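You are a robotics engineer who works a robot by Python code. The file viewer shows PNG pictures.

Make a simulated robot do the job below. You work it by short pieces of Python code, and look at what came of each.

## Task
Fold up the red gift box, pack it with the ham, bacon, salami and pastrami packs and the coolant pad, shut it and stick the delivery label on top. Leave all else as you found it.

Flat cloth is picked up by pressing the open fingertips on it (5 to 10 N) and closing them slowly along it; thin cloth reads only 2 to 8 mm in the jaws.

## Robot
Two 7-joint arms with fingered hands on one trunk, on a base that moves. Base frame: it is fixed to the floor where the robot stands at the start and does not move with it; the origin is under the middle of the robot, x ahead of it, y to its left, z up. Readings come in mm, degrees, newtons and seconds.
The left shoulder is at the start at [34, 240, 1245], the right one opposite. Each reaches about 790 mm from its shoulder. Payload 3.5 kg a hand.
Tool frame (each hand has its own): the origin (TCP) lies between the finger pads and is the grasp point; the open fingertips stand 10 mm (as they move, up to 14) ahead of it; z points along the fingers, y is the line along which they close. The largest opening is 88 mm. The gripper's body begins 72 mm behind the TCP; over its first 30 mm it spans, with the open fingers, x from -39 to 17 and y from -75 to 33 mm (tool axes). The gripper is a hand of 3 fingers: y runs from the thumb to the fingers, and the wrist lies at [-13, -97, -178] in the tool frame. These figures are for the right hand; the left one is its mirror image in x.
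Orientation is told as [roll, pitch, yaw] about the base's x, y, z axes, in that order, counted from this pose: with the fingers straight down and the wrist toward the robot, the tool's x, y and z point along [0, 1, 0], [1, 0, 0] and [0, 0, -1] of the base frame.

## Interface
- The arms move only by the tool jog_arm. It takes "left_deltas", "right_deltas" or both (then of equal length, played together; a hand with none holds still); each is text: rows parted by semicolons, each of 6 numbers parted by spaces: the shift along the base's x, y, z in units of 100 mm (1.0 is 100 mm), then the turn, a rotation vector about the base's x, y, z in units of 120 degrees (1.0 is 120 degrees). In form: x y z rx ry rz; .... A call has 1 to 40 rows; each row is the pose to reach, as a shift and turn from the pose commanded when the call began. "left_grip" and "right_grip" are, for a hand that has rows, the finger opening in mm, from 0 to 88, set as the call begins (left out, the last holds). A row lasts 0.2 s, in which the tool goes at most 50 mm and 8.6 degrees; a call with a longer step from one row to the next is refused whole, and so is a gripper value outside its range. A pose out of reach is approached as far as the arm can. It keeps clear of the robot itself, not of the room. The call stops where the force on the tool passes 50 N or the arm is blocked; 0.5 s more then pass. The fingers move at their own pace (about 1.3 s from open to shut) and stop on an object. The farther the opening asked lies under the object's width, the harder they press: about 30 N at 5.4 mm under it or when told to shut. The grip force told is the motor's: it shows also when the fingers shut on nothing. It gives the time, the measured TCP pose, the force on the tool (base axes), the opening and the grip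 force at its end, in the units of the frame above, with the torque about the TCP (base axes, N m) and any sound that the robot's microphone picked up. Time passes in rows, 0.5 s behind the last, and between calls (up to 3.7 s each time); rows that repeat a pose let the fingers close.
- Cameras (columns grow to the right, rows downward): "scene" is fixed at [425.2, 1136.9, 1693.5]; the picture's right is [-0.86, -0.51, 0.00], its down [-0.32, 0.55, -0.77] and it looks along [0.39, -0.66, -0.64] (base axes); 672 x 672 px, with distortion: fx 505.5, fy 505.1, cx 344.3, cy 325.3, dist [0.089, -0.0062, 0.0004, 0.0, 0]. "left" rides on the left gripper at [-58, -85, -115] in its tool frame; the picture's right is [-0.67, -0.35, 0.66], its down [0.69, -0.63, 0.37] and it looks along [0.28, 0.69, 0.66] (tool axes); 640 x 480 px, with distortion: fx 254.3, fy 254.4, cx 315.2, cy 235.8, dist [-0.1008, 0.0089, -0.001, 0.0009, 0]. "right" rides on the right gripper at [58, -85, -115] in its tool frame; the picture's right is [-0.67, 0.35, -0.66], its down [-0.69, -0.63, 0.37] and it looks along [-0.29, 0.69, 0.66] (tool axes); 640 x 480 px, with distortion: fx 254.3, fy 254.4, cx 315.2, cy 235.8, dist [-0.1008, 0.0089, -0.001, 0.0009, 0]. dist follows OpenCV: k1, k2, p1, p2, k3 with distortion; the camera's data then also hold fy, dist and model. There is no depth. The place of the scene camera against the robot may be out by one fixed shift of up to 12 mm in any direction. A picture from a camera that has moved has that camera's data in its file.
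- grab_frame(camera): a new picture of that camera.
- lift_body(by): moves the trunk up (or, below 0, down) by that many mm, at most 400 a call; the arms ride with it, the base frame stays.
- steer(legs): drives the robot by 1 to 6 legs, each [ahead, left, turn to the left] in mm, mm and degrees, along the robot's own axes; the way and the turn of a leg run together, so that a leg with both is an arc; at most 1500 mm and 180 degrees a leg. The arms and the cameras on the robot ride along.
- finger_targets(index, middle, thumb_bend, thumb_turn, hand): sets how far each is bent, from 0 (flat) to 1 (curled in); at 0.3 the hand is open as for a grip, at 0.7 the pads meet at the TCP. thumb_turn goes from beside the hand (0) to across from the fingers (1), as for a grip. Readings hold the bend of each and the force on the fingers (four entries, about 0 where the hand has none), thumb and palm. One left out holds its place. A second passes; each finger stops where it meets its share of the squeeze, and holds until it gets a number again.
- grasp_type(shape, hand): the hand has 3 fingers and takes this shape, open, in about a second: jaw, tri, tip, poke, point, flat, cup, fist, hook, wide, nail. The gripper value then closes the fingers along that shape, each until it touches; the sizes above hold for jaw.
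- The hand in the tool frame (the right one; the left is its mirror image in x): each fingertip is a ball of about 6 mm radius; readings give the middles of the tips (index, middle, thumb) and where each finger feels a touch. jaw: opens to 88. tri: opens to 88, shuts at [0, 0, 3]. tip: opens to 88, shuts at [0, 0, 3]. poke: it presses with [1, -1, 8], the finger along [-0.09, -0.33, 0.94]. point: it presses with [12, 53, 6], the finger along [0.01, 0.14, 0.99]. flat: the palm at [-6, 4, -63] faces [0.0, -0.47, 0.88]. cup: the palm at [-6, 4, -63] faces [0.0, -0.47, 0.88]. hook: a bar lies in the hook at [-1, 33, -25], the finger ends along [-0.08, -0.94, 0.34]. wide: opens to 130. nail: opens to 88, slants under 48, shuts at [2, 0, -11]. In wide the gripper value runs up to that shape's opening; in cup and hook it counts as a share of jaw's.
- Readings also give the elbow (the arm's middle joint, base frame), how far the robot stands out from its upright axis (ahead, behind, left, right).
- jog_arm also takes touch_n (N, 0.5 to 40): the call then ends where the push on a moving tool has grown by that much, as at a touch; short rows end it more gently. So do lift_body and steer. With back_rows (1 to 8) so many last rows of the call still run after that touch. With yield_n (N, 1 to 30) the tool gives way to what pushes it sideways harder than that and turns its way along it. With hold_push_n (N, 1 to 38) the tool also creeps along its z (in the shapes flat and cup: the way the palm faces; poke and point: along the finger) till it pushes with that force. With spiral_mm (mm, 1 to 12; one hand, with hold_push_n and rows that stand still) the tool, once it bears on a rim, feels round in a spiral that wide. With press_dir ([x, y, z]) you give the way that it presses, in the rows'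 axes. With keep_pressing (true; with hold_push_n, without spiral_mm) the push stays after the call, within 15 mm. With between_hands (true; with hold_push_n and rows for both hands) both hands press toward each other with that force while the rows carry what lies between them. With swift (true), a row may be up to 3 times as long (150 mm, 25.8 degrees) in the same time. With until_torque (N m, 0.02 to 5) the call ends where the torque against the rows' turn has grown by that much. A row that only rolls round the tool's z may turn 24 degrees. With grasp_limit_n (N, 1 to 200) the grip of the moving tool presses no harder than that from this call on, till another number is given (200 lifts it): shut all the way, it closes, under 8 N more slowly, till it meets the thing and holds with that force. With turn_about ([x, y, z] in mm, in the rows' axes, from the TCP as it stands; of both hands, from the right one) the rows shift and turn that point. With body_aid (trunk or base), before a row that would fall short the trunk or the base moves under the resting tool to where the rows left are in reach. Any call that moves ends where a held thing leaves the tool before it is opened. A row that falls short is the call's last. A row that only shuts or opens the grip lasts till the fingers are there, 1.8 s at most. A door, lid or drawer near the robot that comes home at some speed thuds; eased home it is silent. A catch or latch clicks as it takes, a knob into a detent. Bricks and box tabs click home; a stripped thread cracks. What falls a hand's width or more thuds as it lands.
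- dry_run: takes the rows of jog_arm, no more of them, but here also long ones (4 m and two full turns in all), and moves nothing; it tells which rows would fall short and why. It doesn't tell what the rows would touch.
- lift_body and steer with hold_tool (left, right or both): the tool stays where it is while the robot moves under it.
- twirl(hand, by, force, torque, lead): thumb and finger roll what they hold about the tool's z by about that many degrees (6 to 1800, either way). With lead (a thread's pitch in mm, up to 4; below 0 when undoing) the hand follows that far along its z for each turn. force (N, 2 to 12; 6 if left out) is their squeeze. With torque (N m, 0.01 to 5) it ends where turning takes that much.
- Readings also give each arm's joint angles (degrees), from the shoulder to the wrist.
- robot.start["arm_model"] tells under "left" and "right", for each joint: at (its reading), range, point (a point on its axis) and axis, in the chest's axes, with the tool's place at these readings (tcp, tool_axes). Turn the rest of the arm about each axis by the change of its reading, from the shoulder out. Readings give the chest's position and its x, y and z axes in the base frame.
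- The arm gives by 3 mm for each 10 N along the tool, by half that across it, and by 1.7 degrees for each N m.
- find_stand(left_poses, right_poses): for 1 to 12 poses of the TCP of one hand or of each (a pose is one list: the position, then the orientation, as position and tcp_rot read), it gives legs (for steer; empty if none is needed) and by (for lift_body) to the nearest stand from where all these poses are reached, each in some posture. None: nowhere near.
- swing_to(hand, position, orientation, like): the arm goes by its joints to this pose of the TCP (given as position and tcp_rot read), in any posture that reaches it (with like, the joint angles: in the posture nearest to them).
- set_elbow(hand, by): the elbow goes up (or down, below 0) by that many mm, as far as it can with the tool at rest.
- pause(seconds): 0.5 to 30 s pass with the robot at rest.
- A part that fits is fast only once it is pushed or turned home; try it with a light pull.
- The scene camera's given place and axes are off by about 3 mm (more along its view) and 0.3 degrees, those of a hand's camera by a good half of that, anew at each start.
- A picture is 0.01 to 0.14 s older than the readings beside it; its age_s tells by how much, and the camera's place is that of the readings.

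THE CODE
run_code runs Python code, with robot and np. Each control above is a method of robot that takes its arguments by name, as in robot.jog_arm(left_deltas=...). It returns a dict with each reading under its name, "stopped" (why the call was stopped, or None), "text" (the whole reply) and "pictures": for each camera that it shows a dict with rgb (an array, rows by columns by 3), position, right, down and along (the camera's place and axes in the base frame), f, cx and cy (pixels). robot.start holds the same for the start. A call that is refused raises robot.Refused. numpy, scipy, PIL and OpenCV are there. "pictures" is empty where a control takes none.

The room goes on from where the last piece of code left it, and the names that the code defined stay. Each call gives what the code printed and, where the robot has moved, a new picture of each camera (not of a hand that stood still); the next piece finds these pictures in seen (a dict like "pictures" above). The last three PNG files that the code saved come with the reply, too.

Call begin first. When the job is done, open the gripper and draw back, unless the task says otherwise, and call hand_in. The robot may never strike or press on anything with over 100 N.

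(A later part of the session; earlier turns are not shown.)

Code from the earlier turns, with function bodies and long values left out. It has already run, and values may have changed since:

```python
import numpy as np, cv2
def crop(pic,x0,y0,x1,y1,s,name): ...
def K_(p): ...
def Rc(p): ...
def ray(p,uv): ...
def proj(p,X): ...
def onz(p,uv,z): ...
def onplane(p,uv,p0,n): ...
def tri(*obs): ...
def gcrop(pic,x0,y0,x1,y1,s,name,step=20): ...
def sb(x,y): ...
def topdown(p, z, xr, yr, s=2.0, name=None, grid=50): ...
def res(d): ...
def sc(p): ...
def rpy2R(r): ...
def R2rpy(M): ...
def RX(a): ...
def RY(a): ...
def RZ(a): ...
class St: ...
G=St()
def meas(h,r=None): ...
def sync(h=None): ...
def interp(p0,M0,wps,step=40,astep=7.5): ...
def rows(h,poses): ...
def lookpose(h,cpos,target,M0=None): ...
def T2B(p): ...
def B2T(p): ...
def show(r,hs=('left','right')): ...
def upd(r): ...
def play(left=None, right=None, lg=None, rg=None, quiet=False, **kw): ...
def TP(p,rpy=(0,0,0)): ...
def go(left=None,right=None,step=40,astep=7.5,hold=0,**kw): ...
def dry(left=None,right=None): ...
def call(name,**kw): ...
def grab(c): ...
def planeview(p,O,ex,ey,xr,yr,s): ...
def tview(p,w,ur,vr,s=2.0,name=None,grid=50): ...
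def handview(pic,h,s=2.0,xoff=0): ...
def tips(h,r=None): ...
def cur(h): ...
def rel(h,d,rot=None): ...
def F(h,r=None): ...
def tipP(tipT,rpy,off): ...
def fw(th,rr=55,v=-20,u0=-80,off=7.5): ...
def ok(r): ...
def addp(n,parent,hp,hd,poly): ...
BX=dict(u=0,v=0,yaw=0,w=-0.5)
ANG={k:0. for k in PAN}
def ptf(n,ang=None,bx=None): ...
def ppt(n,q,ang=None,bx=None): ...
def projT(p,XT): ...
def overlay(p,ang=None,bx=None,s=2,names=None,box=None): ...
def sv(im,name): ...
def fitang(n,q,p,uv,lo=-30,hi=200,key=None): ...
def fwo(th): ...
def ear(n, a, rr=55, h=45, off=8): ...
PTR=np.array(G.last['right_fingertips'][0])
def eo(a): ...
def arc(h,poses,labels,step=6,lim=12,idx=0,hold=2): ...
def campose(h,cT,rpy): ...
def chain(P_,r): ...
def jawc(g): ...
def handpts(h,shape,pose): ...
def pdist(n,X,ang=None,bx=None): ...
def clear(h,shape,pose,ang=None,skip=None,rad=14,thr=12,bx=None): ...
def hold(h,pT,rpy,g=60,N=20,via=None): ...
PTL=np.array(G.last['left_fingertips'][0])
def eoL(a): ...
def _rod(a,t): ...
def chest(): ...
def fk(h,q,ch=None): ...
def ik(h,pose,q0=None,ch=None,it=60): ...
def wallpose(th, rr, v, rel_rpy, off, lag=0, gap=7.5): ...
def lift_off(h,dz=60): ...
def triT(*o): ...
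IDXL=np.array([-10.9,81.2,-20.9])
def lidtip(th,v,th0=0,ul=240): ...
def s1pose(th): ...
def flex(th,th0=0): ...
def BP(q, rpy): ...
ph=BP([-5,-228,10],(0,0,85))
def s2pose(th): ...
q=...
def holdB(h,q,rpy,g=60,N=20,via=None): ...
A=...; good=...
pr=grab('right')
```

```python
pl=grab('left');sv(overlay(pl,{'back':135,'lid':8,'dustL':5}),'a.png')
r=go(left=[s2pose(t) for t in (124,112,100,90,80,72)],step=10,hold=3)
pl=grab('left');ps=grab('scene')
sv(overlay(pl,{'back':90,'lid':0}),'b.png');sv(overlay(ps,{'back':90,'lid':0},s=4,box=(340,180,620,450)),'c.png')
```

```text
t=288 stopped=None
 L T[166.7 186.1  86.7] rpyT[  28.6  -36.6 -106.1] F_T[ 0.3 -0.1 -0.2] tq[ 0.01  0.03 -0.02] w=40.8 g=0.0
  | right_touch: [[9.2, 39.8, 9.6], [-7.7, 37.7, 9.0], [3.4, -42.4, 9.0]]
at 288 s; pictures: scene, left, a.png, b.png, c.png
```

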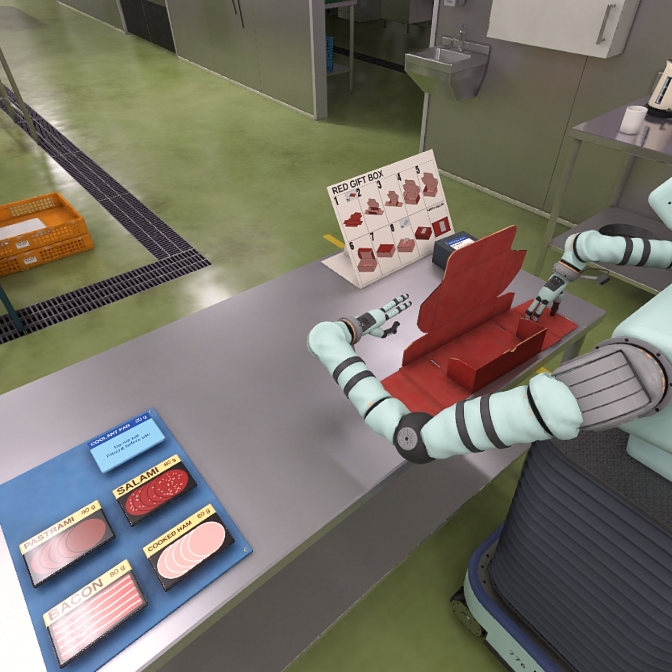

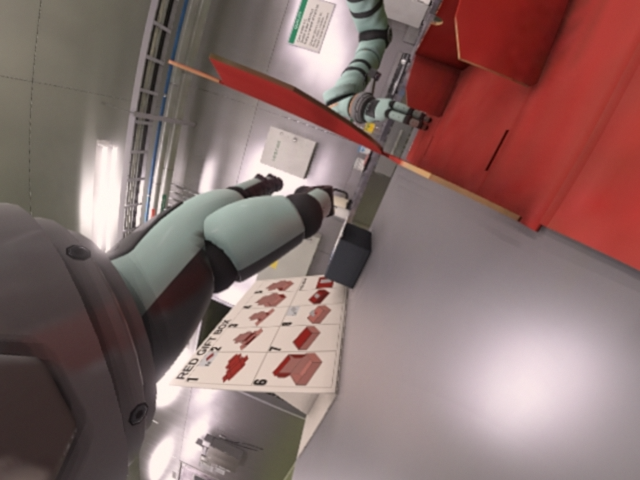

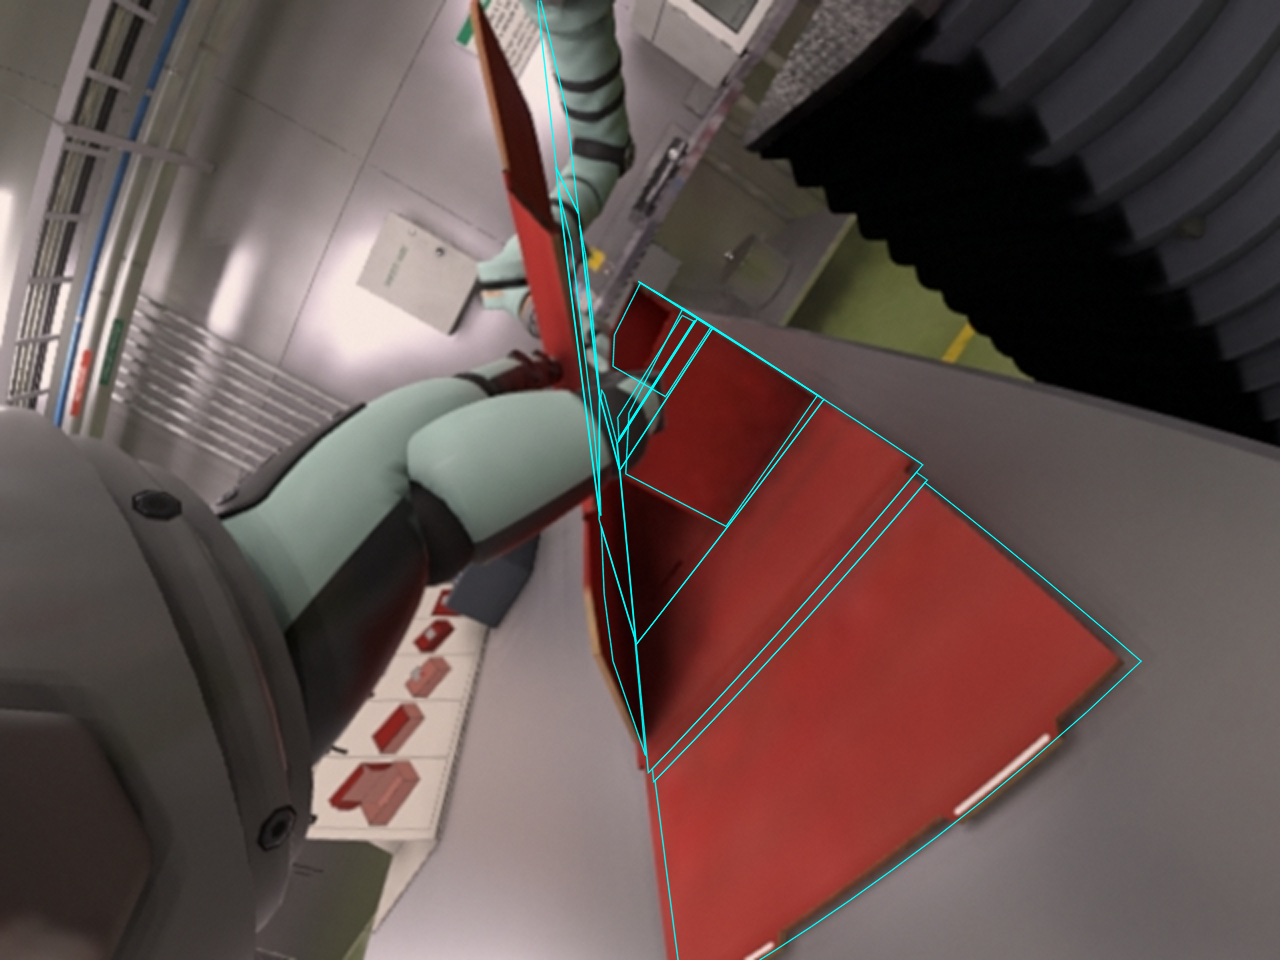

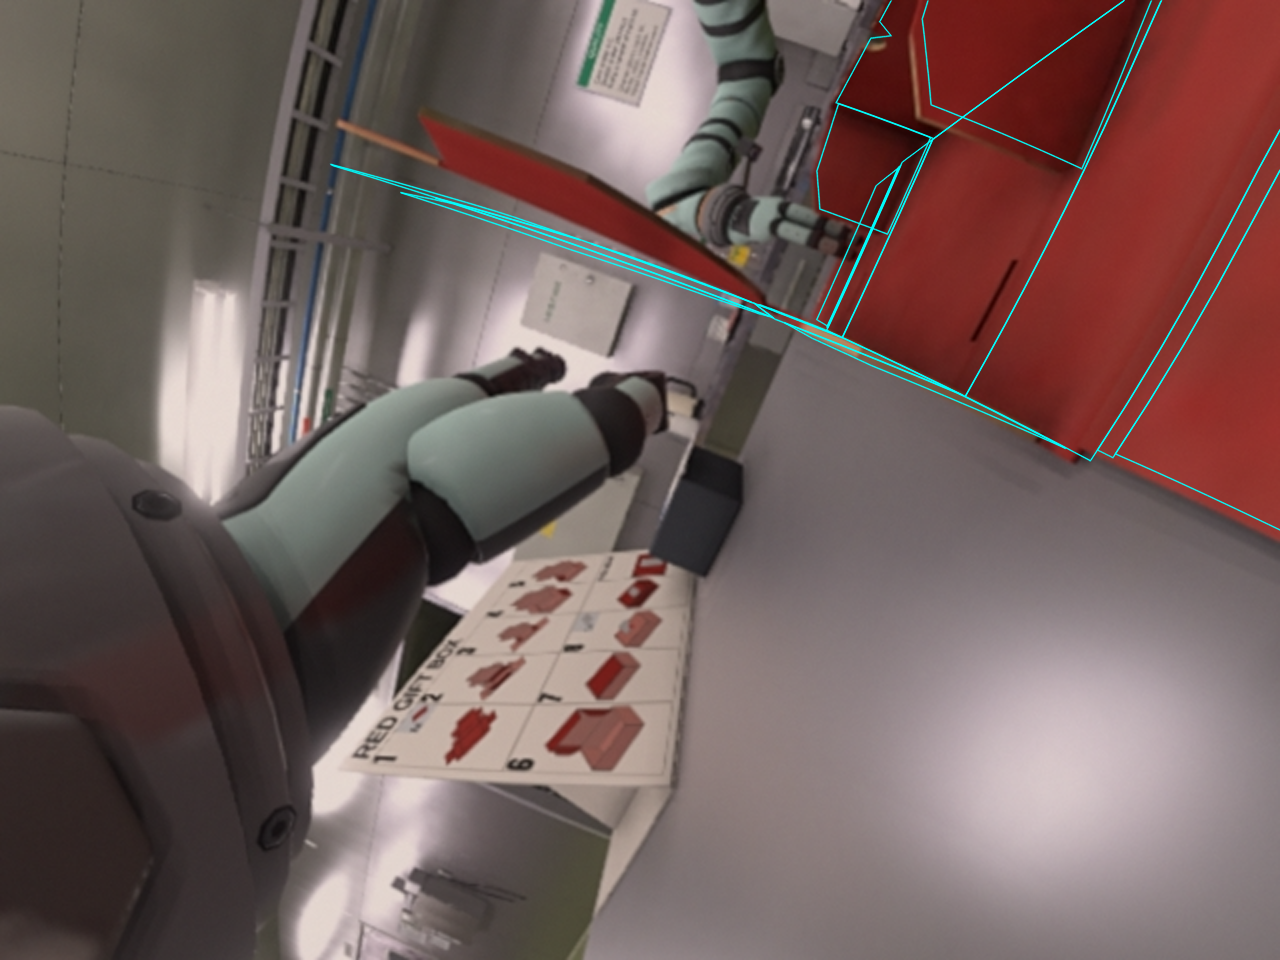

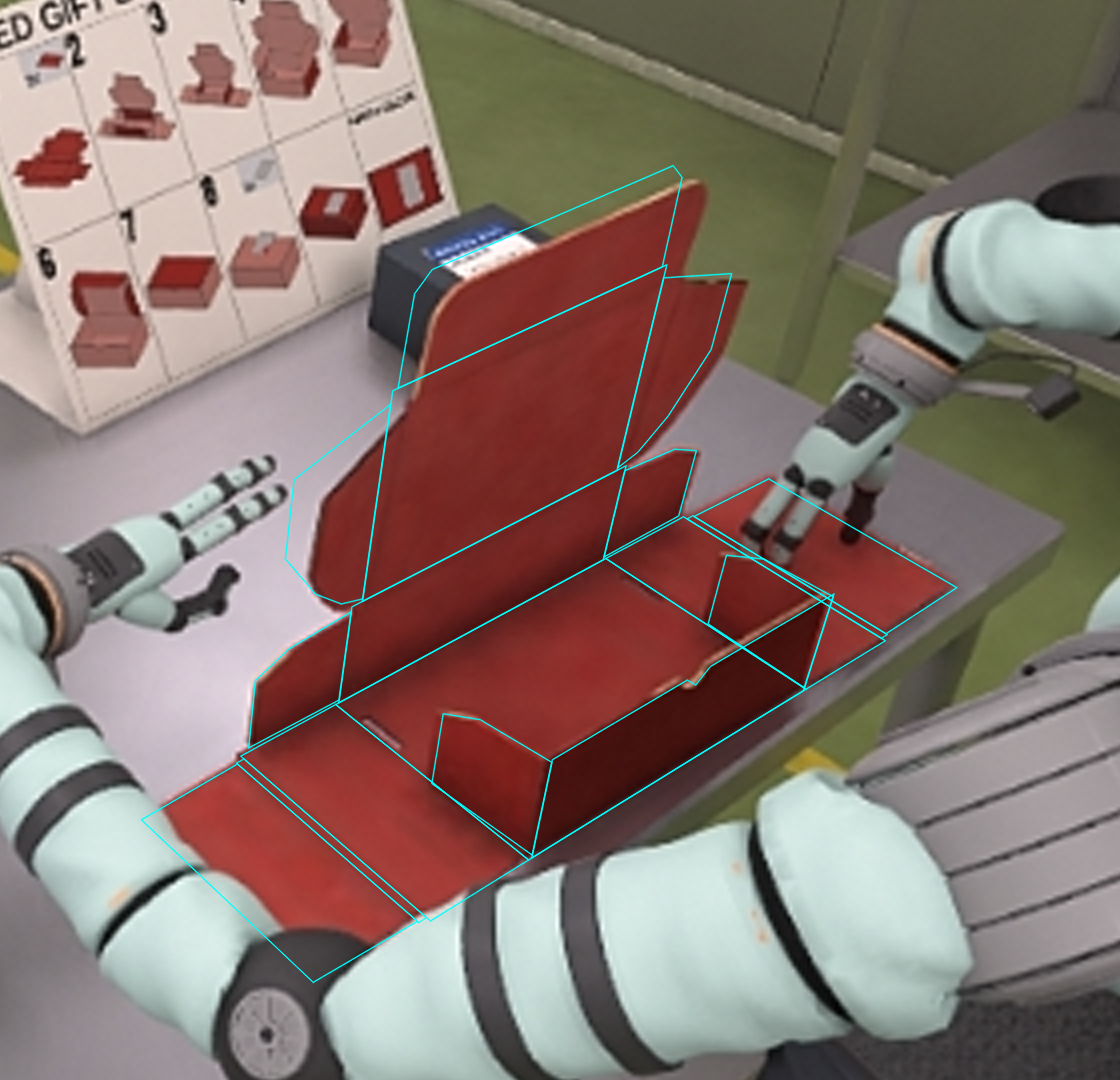

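```python
ANG.update(back=89,lid=6,dustL=15,dustR=0);BX.update(u=-1.5,v=-1,yaw=-3.9)
def mind(c): return min([v[0] for v in c.values()]+[30])
def earpose(n,a,pitch,yaw,roll=0,h=26,rr=58):
    off=PTL if n[-1]=='L' else PTR
    return tipP(ear(n,a,rr,h),RZ(BX['yaw'])@rpy2R((roll,pitch,yaw)),off)
for a in (-15,0,30,60,90,110,130):
    best=[]
    for pitch in (5,-5,-15):
        for yaw in range(-125,-40,10):
            ps=earpose('ebL',a,pitch,yaw)
            c=clear('left','point',ps,{'ebL':max(a,0)},skip=PTL,thr=30,rad=20)
            best.append((mind(c),pitch,yaw,min(c,key=lambda k:c[k][0]) if c else ''))
    best.sort(reverse=True);print(a,best[:8])
```

```text
-15 [(25, -5, -125, 'ebL'), (23, 5, -125, 'ebL'), (23, -5, -115, 'ebL'), (22, 5, -115, 'ebL'), (22, -15, -115, 'table'), (22, -15, -125, 'table'), (21, -15, -105, 'ebL'), (20, -5, -105, 'ebL')]
0 [(12, -15, -125, 'ebL'), (11, -5, -125, 'ebL'), (10, -15, -115, 'ebL'), (9, 5, -125, 'ebL'), (8, -5, -115, 'ebL'), (7, 5, -115, 'ebL'), (7, -15, -105, 'ebL'), (6, -5, -105, 'ebL')]
30 [(18, -15, -125, 'ebL'), (16, -15, -115, 'ebL'), (15, -5, -125, 'ebL'), (14, -5, -115, 'ebL'), (14, -15, -105, 'ebL'), (12, 5, -125, 'ebL'), (12, -5, -105, 'ebL'), (12, -15, -95, 'ebL')]
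60 [(19, -15, -115, 'ebL'), (18, -15, -95, 'ebL'), (18, -15, -105, 'ebL'), (18, -15, -125, 'ebL'), (16, -5, -105, 'ebL'), (16, -15, -85, 'ebL'), (15, -5, -95, 'ebL'), (15, -15, -75, 'ebL')]
90 [(19, -15, -75, 'ebL'), (19, -15, -85, 'ebL'), (18, -15, -65, 'ebL'), (18, -15, -95, 'ebL'), (16, -5, -75, 'ebL'), (16, -5, -85, 'ebL'), (16, -15, -55, 'ebL'), (15, -5, -65, 'ebL')]
110 [(18, -15, -85, 'efL'), (13, -5, -85, 'dustL'), (13, -15, -75, 'efL'), (12, -5, -75, 'efL'), (11, -15, -95, 'dustL'), (10, 5, -75, 'dustL'), (7, 5, -65, 'efL'), (7, -5, -65, 'efL')]
130 [(16, -15, -75, 'efL'), (11, -5, -75, 'dustL'), (10, -15, -85, 'dustL'), (8, 5, -65, 'efL'), (8, -5, -65, 'efL'), (8, -15, -65, 'efL'), (1, -15, -95, 'dustL'), (0, 5, -55, 'efL')]
at 288 s; pictures: none, as the robot has not moved
```

```python
def ebyaw(a): return np.interp(a,[-20,30,60,90,110,130],[112,110,100,86,84,76])
r=go(left=rel('left',[0,90,0]),quiet=True)
upd(robot.grasp_type(shape='point',hand='left'))
st=earpose('ebL',-20,-15,-ebyaw(-20))
up=(st[0]+[0,0,70],st[1])
print(ik('left',st)[1:])
dry(left=[up,st]+[earpose('ebL',a,-15,-ebyaw(a)) for a in (0,60,130)])
r=go(left=[up],step=25);r=go(left=[st],step=20,hold=2)
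PTL=np.array(r['left_fingertips'][0]);print(PTL,tips('left')[0],ear('ebL',-20,58,26))
A=(0,15,25,35,45,60,75,90,105,118,131)
good=ok(r) and arc('left',[earpose('ebL',a,-15,-ebyaw(a)) for a in A],A,lim=6)
if good:
    r=go(left=[earpose('ebL',a,-15,-ebyaw(a)) for a in (115,100,85,70,55)],step=10,hold=2)
pl=grab('left');ps=grab('scene');sv(overlay(pl,{'ebL':88}),'b.png')
```

```text
(np.float64(0.3707174708452235), array([-60.5, 317.7, 206.1]), array([222.7, 323.8, 158. ]))
every row is in reach
t=292 stopped=None
 L T[149.4 202.7  80.5] rpyT[   0.1  -15.1 -116. ] F_T[0.2 0.2 0.2] tq[0.04 0.   0.03] w=80.2 g=0.0
  | right_touch: [[8.3, 40.1, 9.4], [-8.6, 37.7, 9.7], [2.8, -42.9, 9.2]]
t=293 stopped=None
 L T[147.7 202.2  10.5] rpyT[   0.1  -14.9 -116. ] F_T[0.3 0.7 0.4] tq[ 0.01  0.   -0.03] w=80.2 g=0.1
  | right_touch: [[9.2, 40.0, 9.2], [-8.1, 37.1, 9.3], [2.3, -42.4, 8.9]]
[-11.2  52.5  -0.6] [115.4 161.6  24.6] [117.8 163.5  25. ]
0 tip [ 95.7 169.8  24.9] F [ 0.  -0.   0.2] touch None  
15 tip [ 81.2 170.   23.2] F [ 0.7 -0.5  0.4] touch [[-15.1, 57.0, 5.1], None, None]  
25 tip [ 70.4 170.2  24.1] F [ 0.8 -0.3 -0.3] touch [[-15.7, 56.3, 4.4], None, None]  
35 tip [ 60.1 167.9  24.1] F [0.8 0.5 0.3] touch [[-16.0, 56.4, 4.8], None, None]  
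45 tip [ 50.8 159.8  24.8] F [ 0.8  0.3 -0.3] touch [[-16.3, 57.9, 3.8], None, None]  
60 tip [ 40.2 151.3  24.2] F [ 0.8  0.9 -0.6] touch [[-14.7, 56.4, 3.8], None, None]  
75 tip [ 32.4 137.8  24.4] F [0.4 0.6 0.4] touch [[-14.8, 57.0, 4.4], None, None]  
90 tip [ 27.  122.6  24.7] F [0.9 0.5 0.1] touch [[-9.0, 58.6, 3.8], None, None]  
105 tip [ 24.4 110.1  24. ] F [ 0.   0.9 -0.2] touch [[-9.4, 58.1, 4.0], None, None]  
118 tip [26.7 96.5 23.9] F [-0.   1.1 -0.1] touch [[-8.8, 58.5, 3.3], None, None]  
131 tip [32.5 82.5 24.8] F [-0.8  1.2  0.1] touch [[-9.1, 58.7, 3.8], None, None]  
t=308 stopped=None
 L T[ 70.1 201.1  10.6] rpyT[   0.1  -15.  -105.4] F_T[-0.4 -0.6 -0.4] tq[-0.02  0.02  0.  ] w=80.6 g=0.1
  | right_touch: [[8.9, 40.2, 9.3], [-8.0, 37.6, 8.9], [3.6, -43.9, 9.4]]
at 308 s; pictures: scene, left, b.png
```

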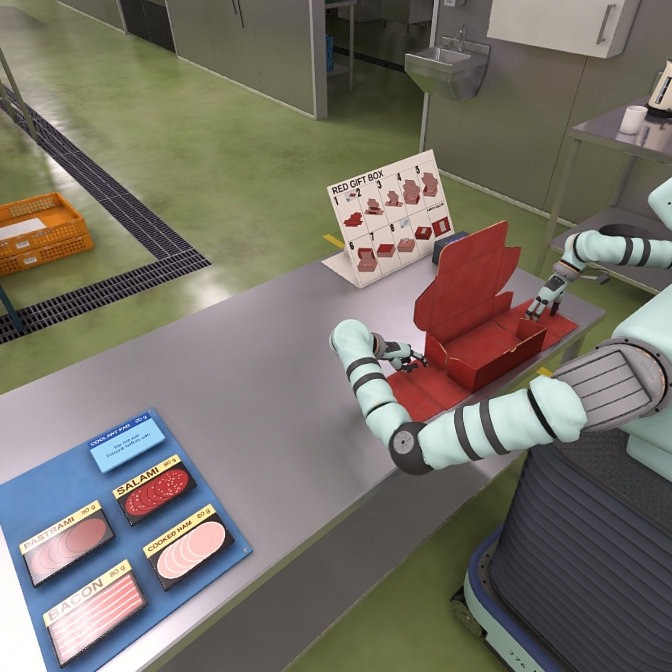

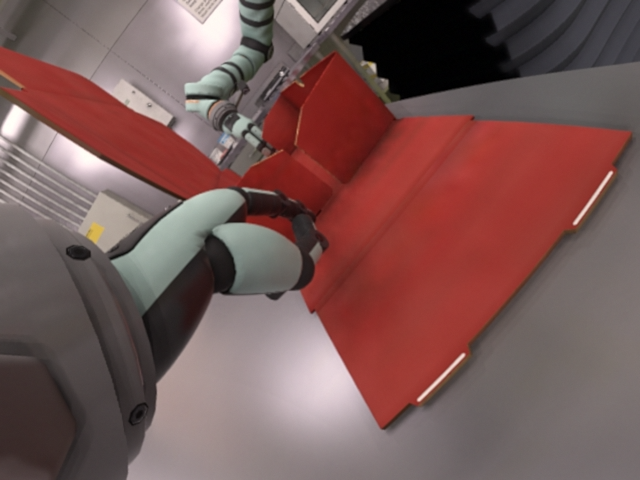

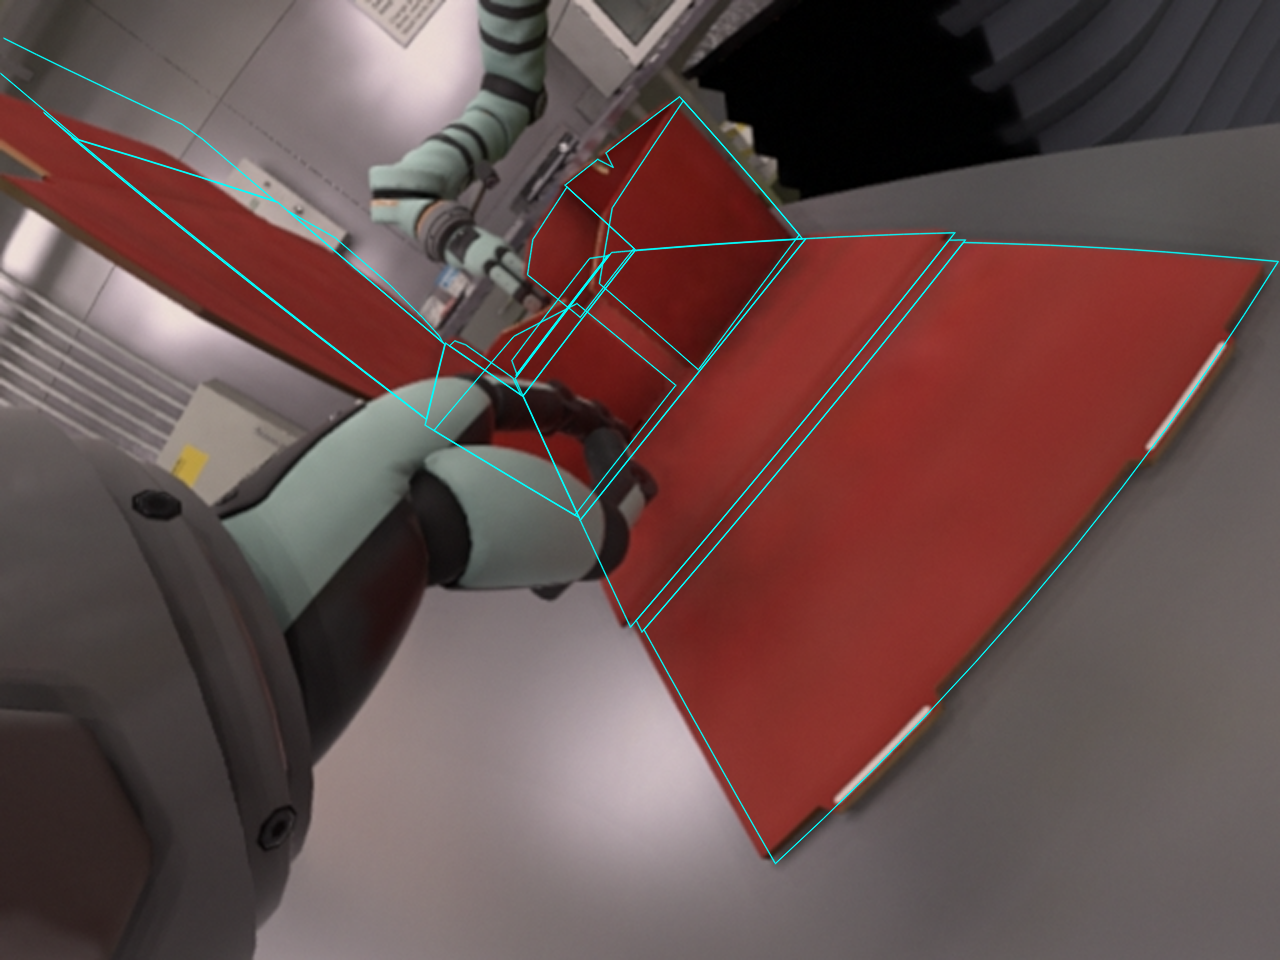

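```python
ANG.update(ebL=88)
cp=campose('left',[-40,170,270],(0,15,-35))
print(clear('left','point',cp,thr=40))
r=go(left=[rel('left',[-10,50,60]),rel('left',[-30,70,120]),cp],hold=2)
pl=grab('left');ps=grab('scene')
tview(pl,1,(-130,200),(-60,300),3,'a.png');sv(overlay(pl),'b.png');sv(overlay(ps,s=4,box=(340,180,620,450)),'c.png')
```

```text
{'lid': (39, (11, 52, 1)), 'dustL': (-12, (5, 18, -68))}
t=312 stopped=None
 L T[ 33.9 186.6 137.1] rpyT[  0.3  14.8 -35. ] F_T[ 0.1  0.3 -0.7] tq[-0.02 -0.01  0.  ] w=80.6 g=0.0
  | right_touch: [[8.4, 40.5, 9.0], [-7.4, 37.8, 8.8], [2.8, -43.5, 9.3]]
at 312 s; pictures: scene, left, a.png, b.png, c.png
```

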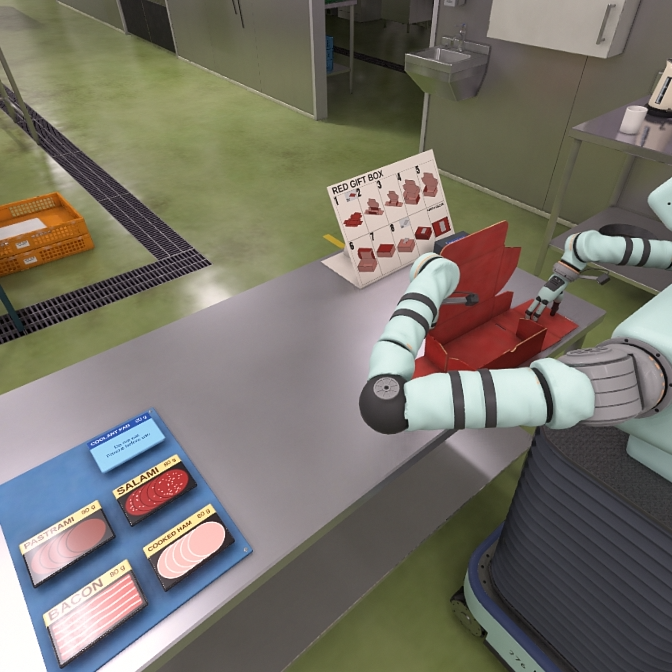

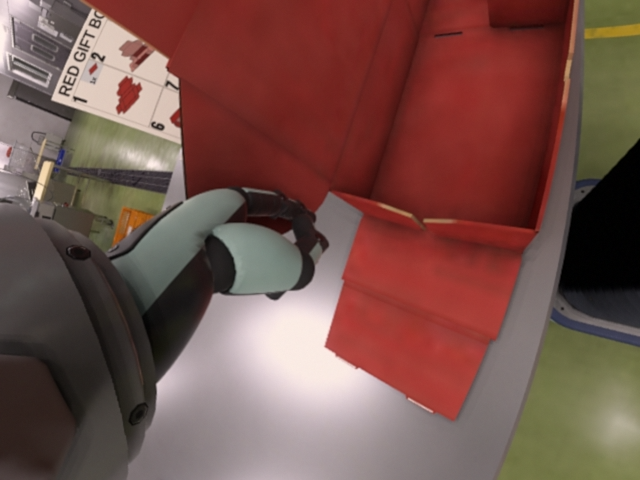

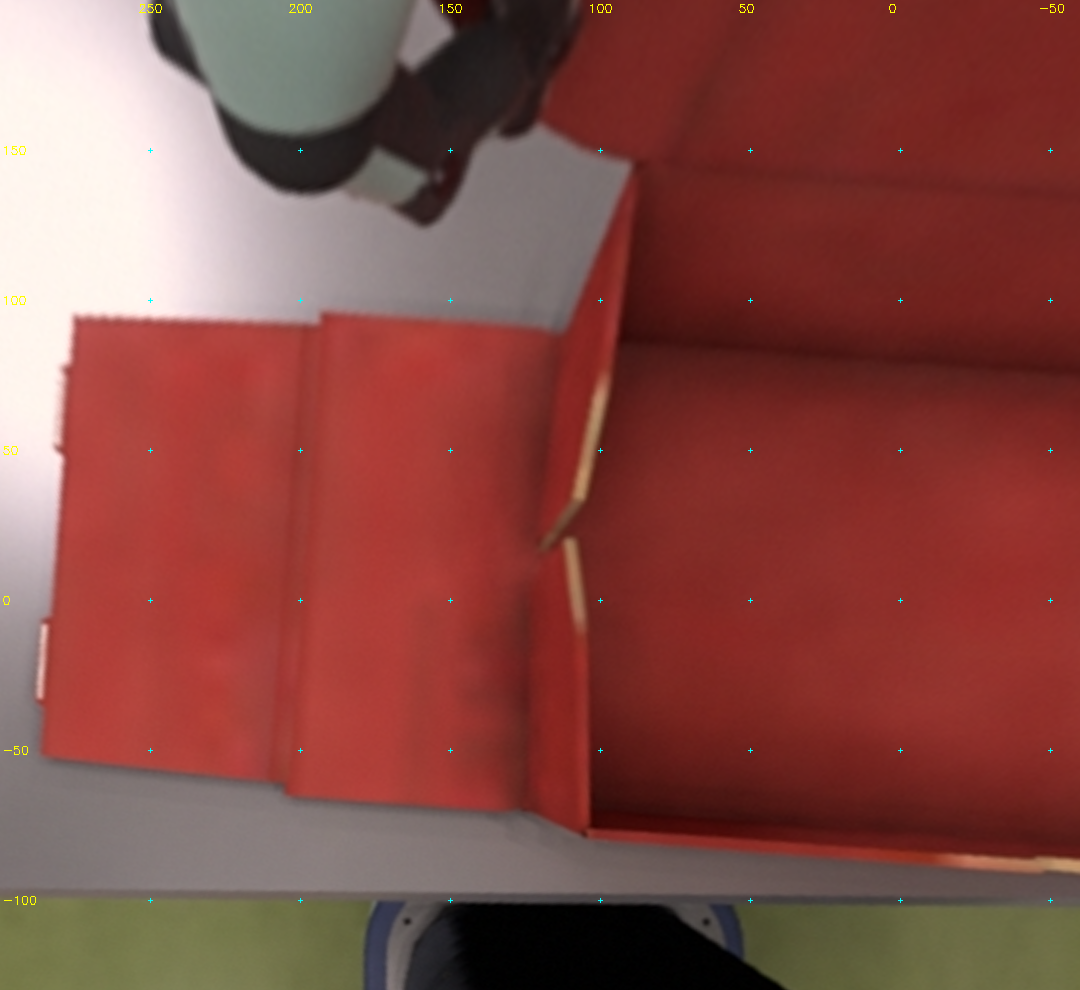

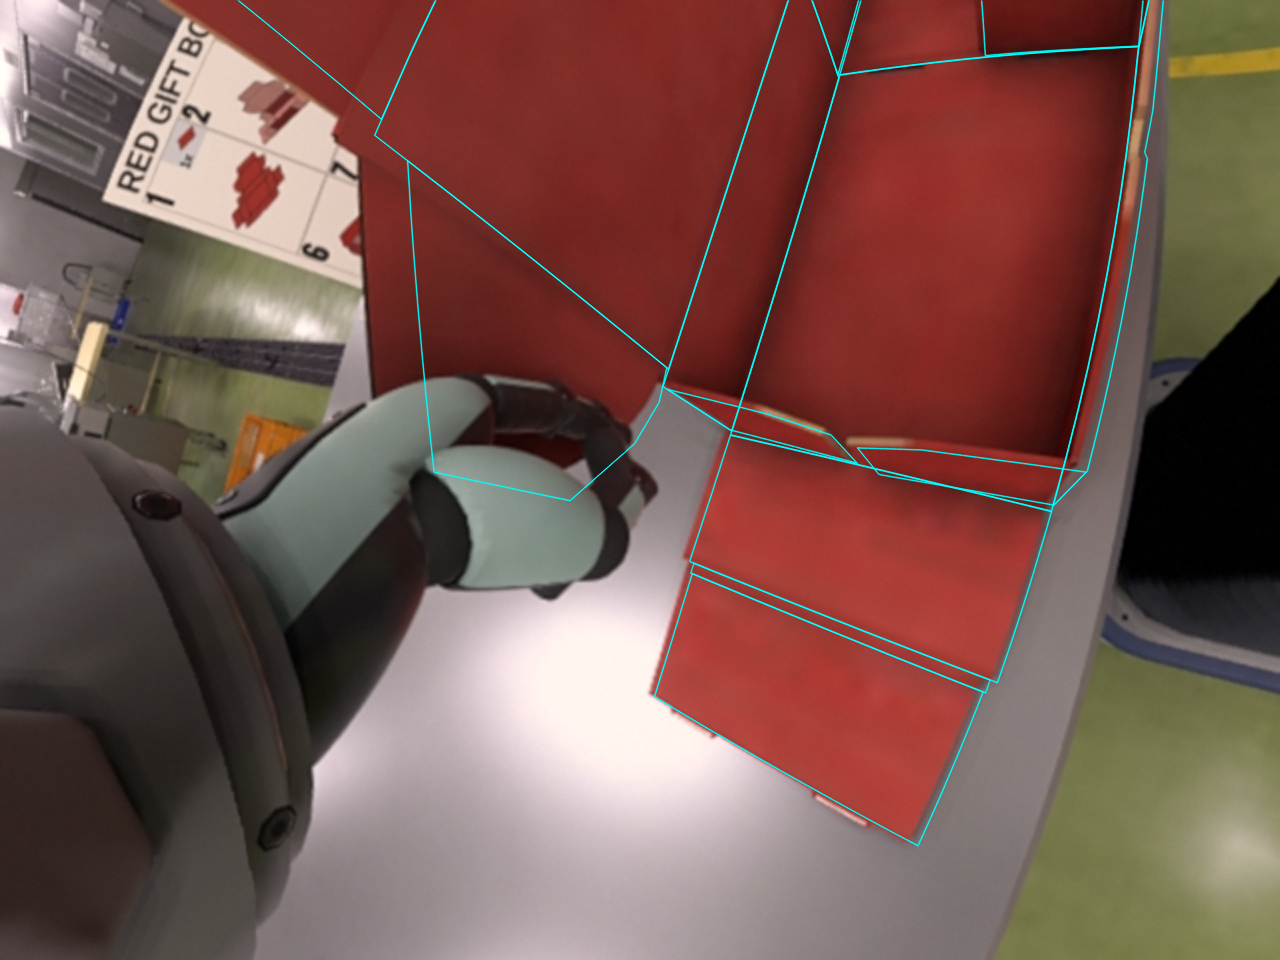

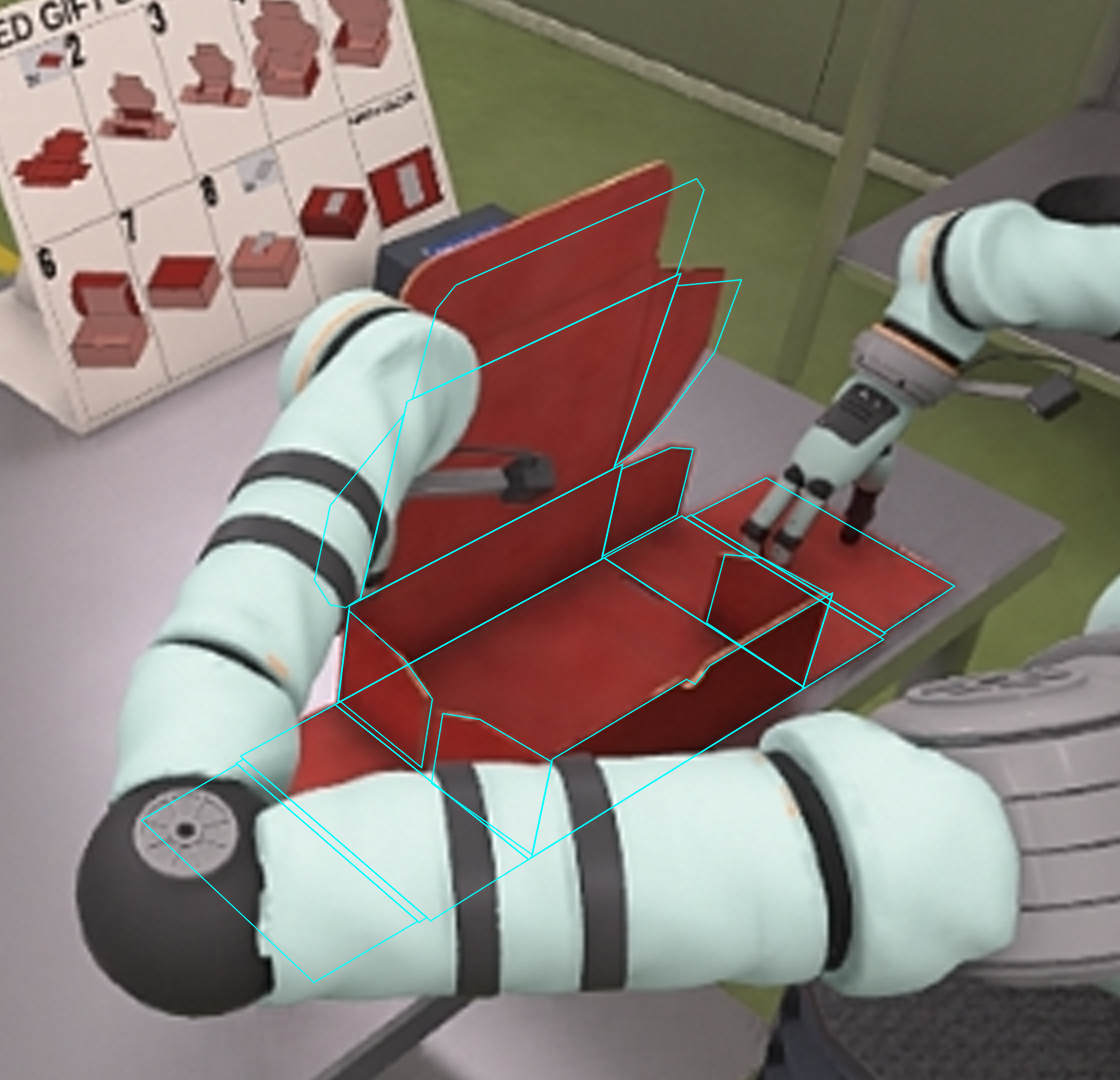

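```python
ANG.update(back=88,lid=0,dustL=6,ebL=88,efL=87,front=91);BX.update(u=-1,v=-1,yaw=-3.8)
def pathclear(h,shape,wps,ang=None,skip=None,ignore=(),start=None,rad=14):
    worst=(99,None,None)
    for i,ps in enumerate(interp(*(start or G.cmd[h]),wps,20,10)):
        c=clear(h,shape,ps,ang,skip=skip,thr=25,rad=rad)
        for k,v in c.items():
            if k not in ignore and v[0]<worst[0]: worst=(v[0],k,v[1],i)
    return worst
r=go(left=rel('left',[-50,60,0]),quiet=True)
upd(robot.grasp_type(shape='jaw',hand='left'))
via=[BP([-10,228,130],(0,0,-80))]
print(pathclear('left',88,via+[BP([-10,228,24],(0,0,-80))]))
lift_off('right',25)
good=holdB('left',(-10,228),(0,0,-80),g=66,N=18,via=via)
r=go(right=rel('right',[0,-40,110]),quiet=True);sync('right')
upd(robot.grasp_type(shape='point',hand='right'))
st=earpose('ebR',-20,-15,ebyaw(-20));up=(st[0]+[0,0,70],st[1])
mid=BP([60,-290,110],(0,-15,100))
print(pathclear('right','point',[mid,up,st]),ik('right',st)[1:],B2T(st[0]))
for a in (0,30,60,90,110,131): print(a,clear('right','point',earpose('ebR',a,-15,ebyaw(a)),{'ebR':a},skip=PTR,rad=20))
dry(right=[mid,up,st]+[earpose('ebR',a,-15,ebyaw(a)) for a in (0,60,130)])
```

```text
(14, 'sideL', (-9, 50, 3), 11)
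t=322 stopped=None
 L T[  3.  224.8  11. ] rpyT[ -0.1   0.  -83.8] F_T[ 0.3  1.4 18.3] tq[-0.12  0.   -0.01] w=57.9 g=1.0
  | left_touch: [[-7.7, 36.6, 8.9], [8.8, 36.9, 9.1], [-2.2, -38.6, 8.9]]
[[  2.  189.6   7.7]
 [ 17.  189.9   7.3]
 [ -0.8 259.3   8. ]] [-231.7  485.8  168.5]
(19, 'table', (11, 52, 1), 13) (np.float64(0.10560011693698061), array([-105.6, -388.5,  186. ]), array([ 178.2, -353.8,  157.4])) [ 122.7 -225.2   10.7]
0 {'ebR': (8, (10, 38, -18))}
30 {}
60 {}
90 {}
110 {}
131 {}
every row is in reach
at 325 s; pictures: scene, right, left
```

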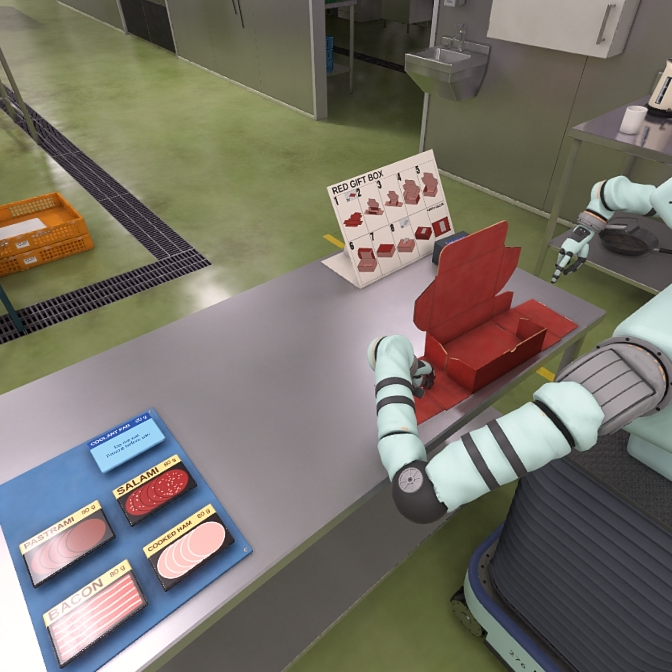

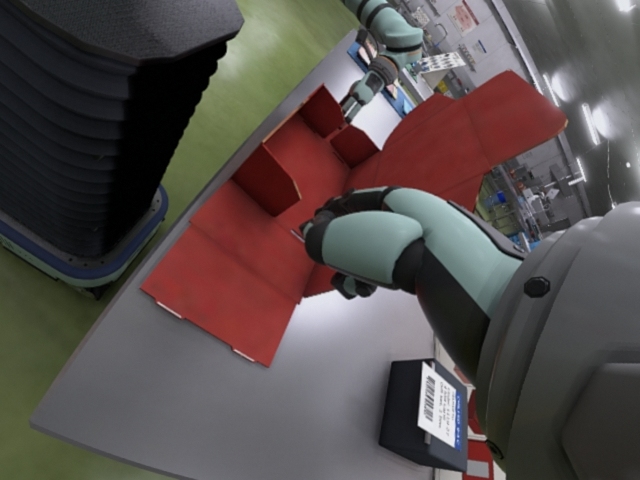

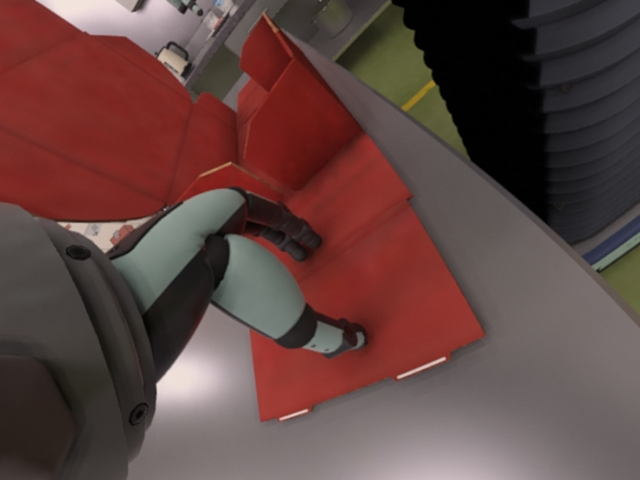

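```python
r=go(right=[mid,up],step=30,quiet=True);r=go(right=[st],step=20,hold=2)
PTR=np.array(r['right_fingertips'][0]);print(PTR,tips('right')[0],ear('ebR',-20,58,26))
A=(0,15,25,35,45,60,75,90,105,118,130)
good=ok(r) and arc('right',[earpose('ebR',a,-15,ebyaw(a)) for a in A],A,lim=6)
if good:
    r=go(right=[earpose('ebR',a,-15,ebyaw(a)) for a in (115,100,85,70,55)],step=10,hold=2)
    ANG['ebR']=88
    cp=campose('right',[-70,-190,280],(0,15,45))
    w=[rel('right',[-10,-50,60]),rel('right',[-40,-70,120]),cp];c=pathclear('right','point',w,ignore=('table','sideR','inR','spR'));print(c)
    if c[0]>8:r=go(right=w,hold=2)
pr=grab('right');ps=grab('scene')
tview(pr,1,(-130,200),(-320,60),3,'a.png');sv(overlay(pr),'b.png')
```

```text
t=328 stopped=None
 R T[ 123.2 -222.7   11.4] rpyT[ -0.2 -15.1 108.2] F_T[-0.5 -0.2 -0.1] tq[-0.02  0.    0.01] w=0.0 g=0.0
  | left_touch: [[-7.6, 41.3, 8.1], [7.1, 36.8, 8.5], [-2.7, -39.6, 9.2]]
[12.5 52.2 -0.4] [  95.6 -178.9   25.3] [  95.6 -180.1   24.5]
0 tip [  76.2 -182.6   24.2] F [ 0.3  0.2 -0.2] touch None  
15 tip [  61.2 -182.7   26.6] F [ 0.8 -0.1  0.2] touch [[15.1, 56.5, 4.5], None, None]  
25 tip [  52.6 -181.    24.9] F [ 1.1 -0.8 -0.2] touch [[16.1, 56.9, 4.9], None, None]  
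35 tip [  42.8 -174.1   27. ] F [ 1.  -0.6 -0.1] touch [[15.1, 57.9, 4.5], None, None]  
45 tip [  33.9 -168.3   27.4] F [ 0.9 -0.7 -0.3] touch [[14.4, 57.3, 4.2], None, None]  
60 tip [  23.6 -158.9   28.1] F [ 0.6 -0.6 -0.5] touch [[15.7, 57.3, 2.9], None, None]  
75 tip [  18.3 -145.2   27.1] F [-0.1 -0.9 -0. ] touch [[14.6, 55.4, 4.3], None, None]  
90 tip [  13.7 -130.8   28.3] F [ 0.4 -1.4 -0.3] touch [[9.5, 57.9, 4.0], None, None]  
105 tip [  13.2 -115.    26.2] F [ 0.2 -1.3  0.3] touch [[9.0, 57.4, 3.7], None, None]  
118 tip [  17.8 -102.1   27.2] F [-0.5 -1.2 -0.2] touch [[8.8, 57.6, 4.0], None, None]  
130 tip [ 24.9 -92.1  26. ] F [-0.4 -0.8 -0.1] touch [[8.5, 57.9, 4.0], None, None]  
t=343 stopped=None
 R T[  45.3 -210.1   13.3] rpyT[ -0.2 -15.4  97.9] F_T[ 0.4 -0.2 -0.4] tq[-0.01  0.01  0.01] w=80.4 g=0.1
  | left_touch: [[-8.6, 41.6, 9.4], [7.3, 36.9, 9.5], [-3.2, -39.9, 8.5]]
(16, 'dustR', (-9, 24, -68), 14)
t=346 stopped=None
 R T[   6.6 -193.9  146.9] rpyT[-0.3 15.1 45.2] F_T[ 0.5 -0.8 -0.3] tq[ 0.01  0.01 -0.01] w=80.4 g=0.1
  | left_touch: [[-7.1, 41.0, 9.2], [7.5, 35.2, 9.0], [-2.6, -40.5, 9.3]]
at 346 s; pictures: scene, right, a.png, b.png
```

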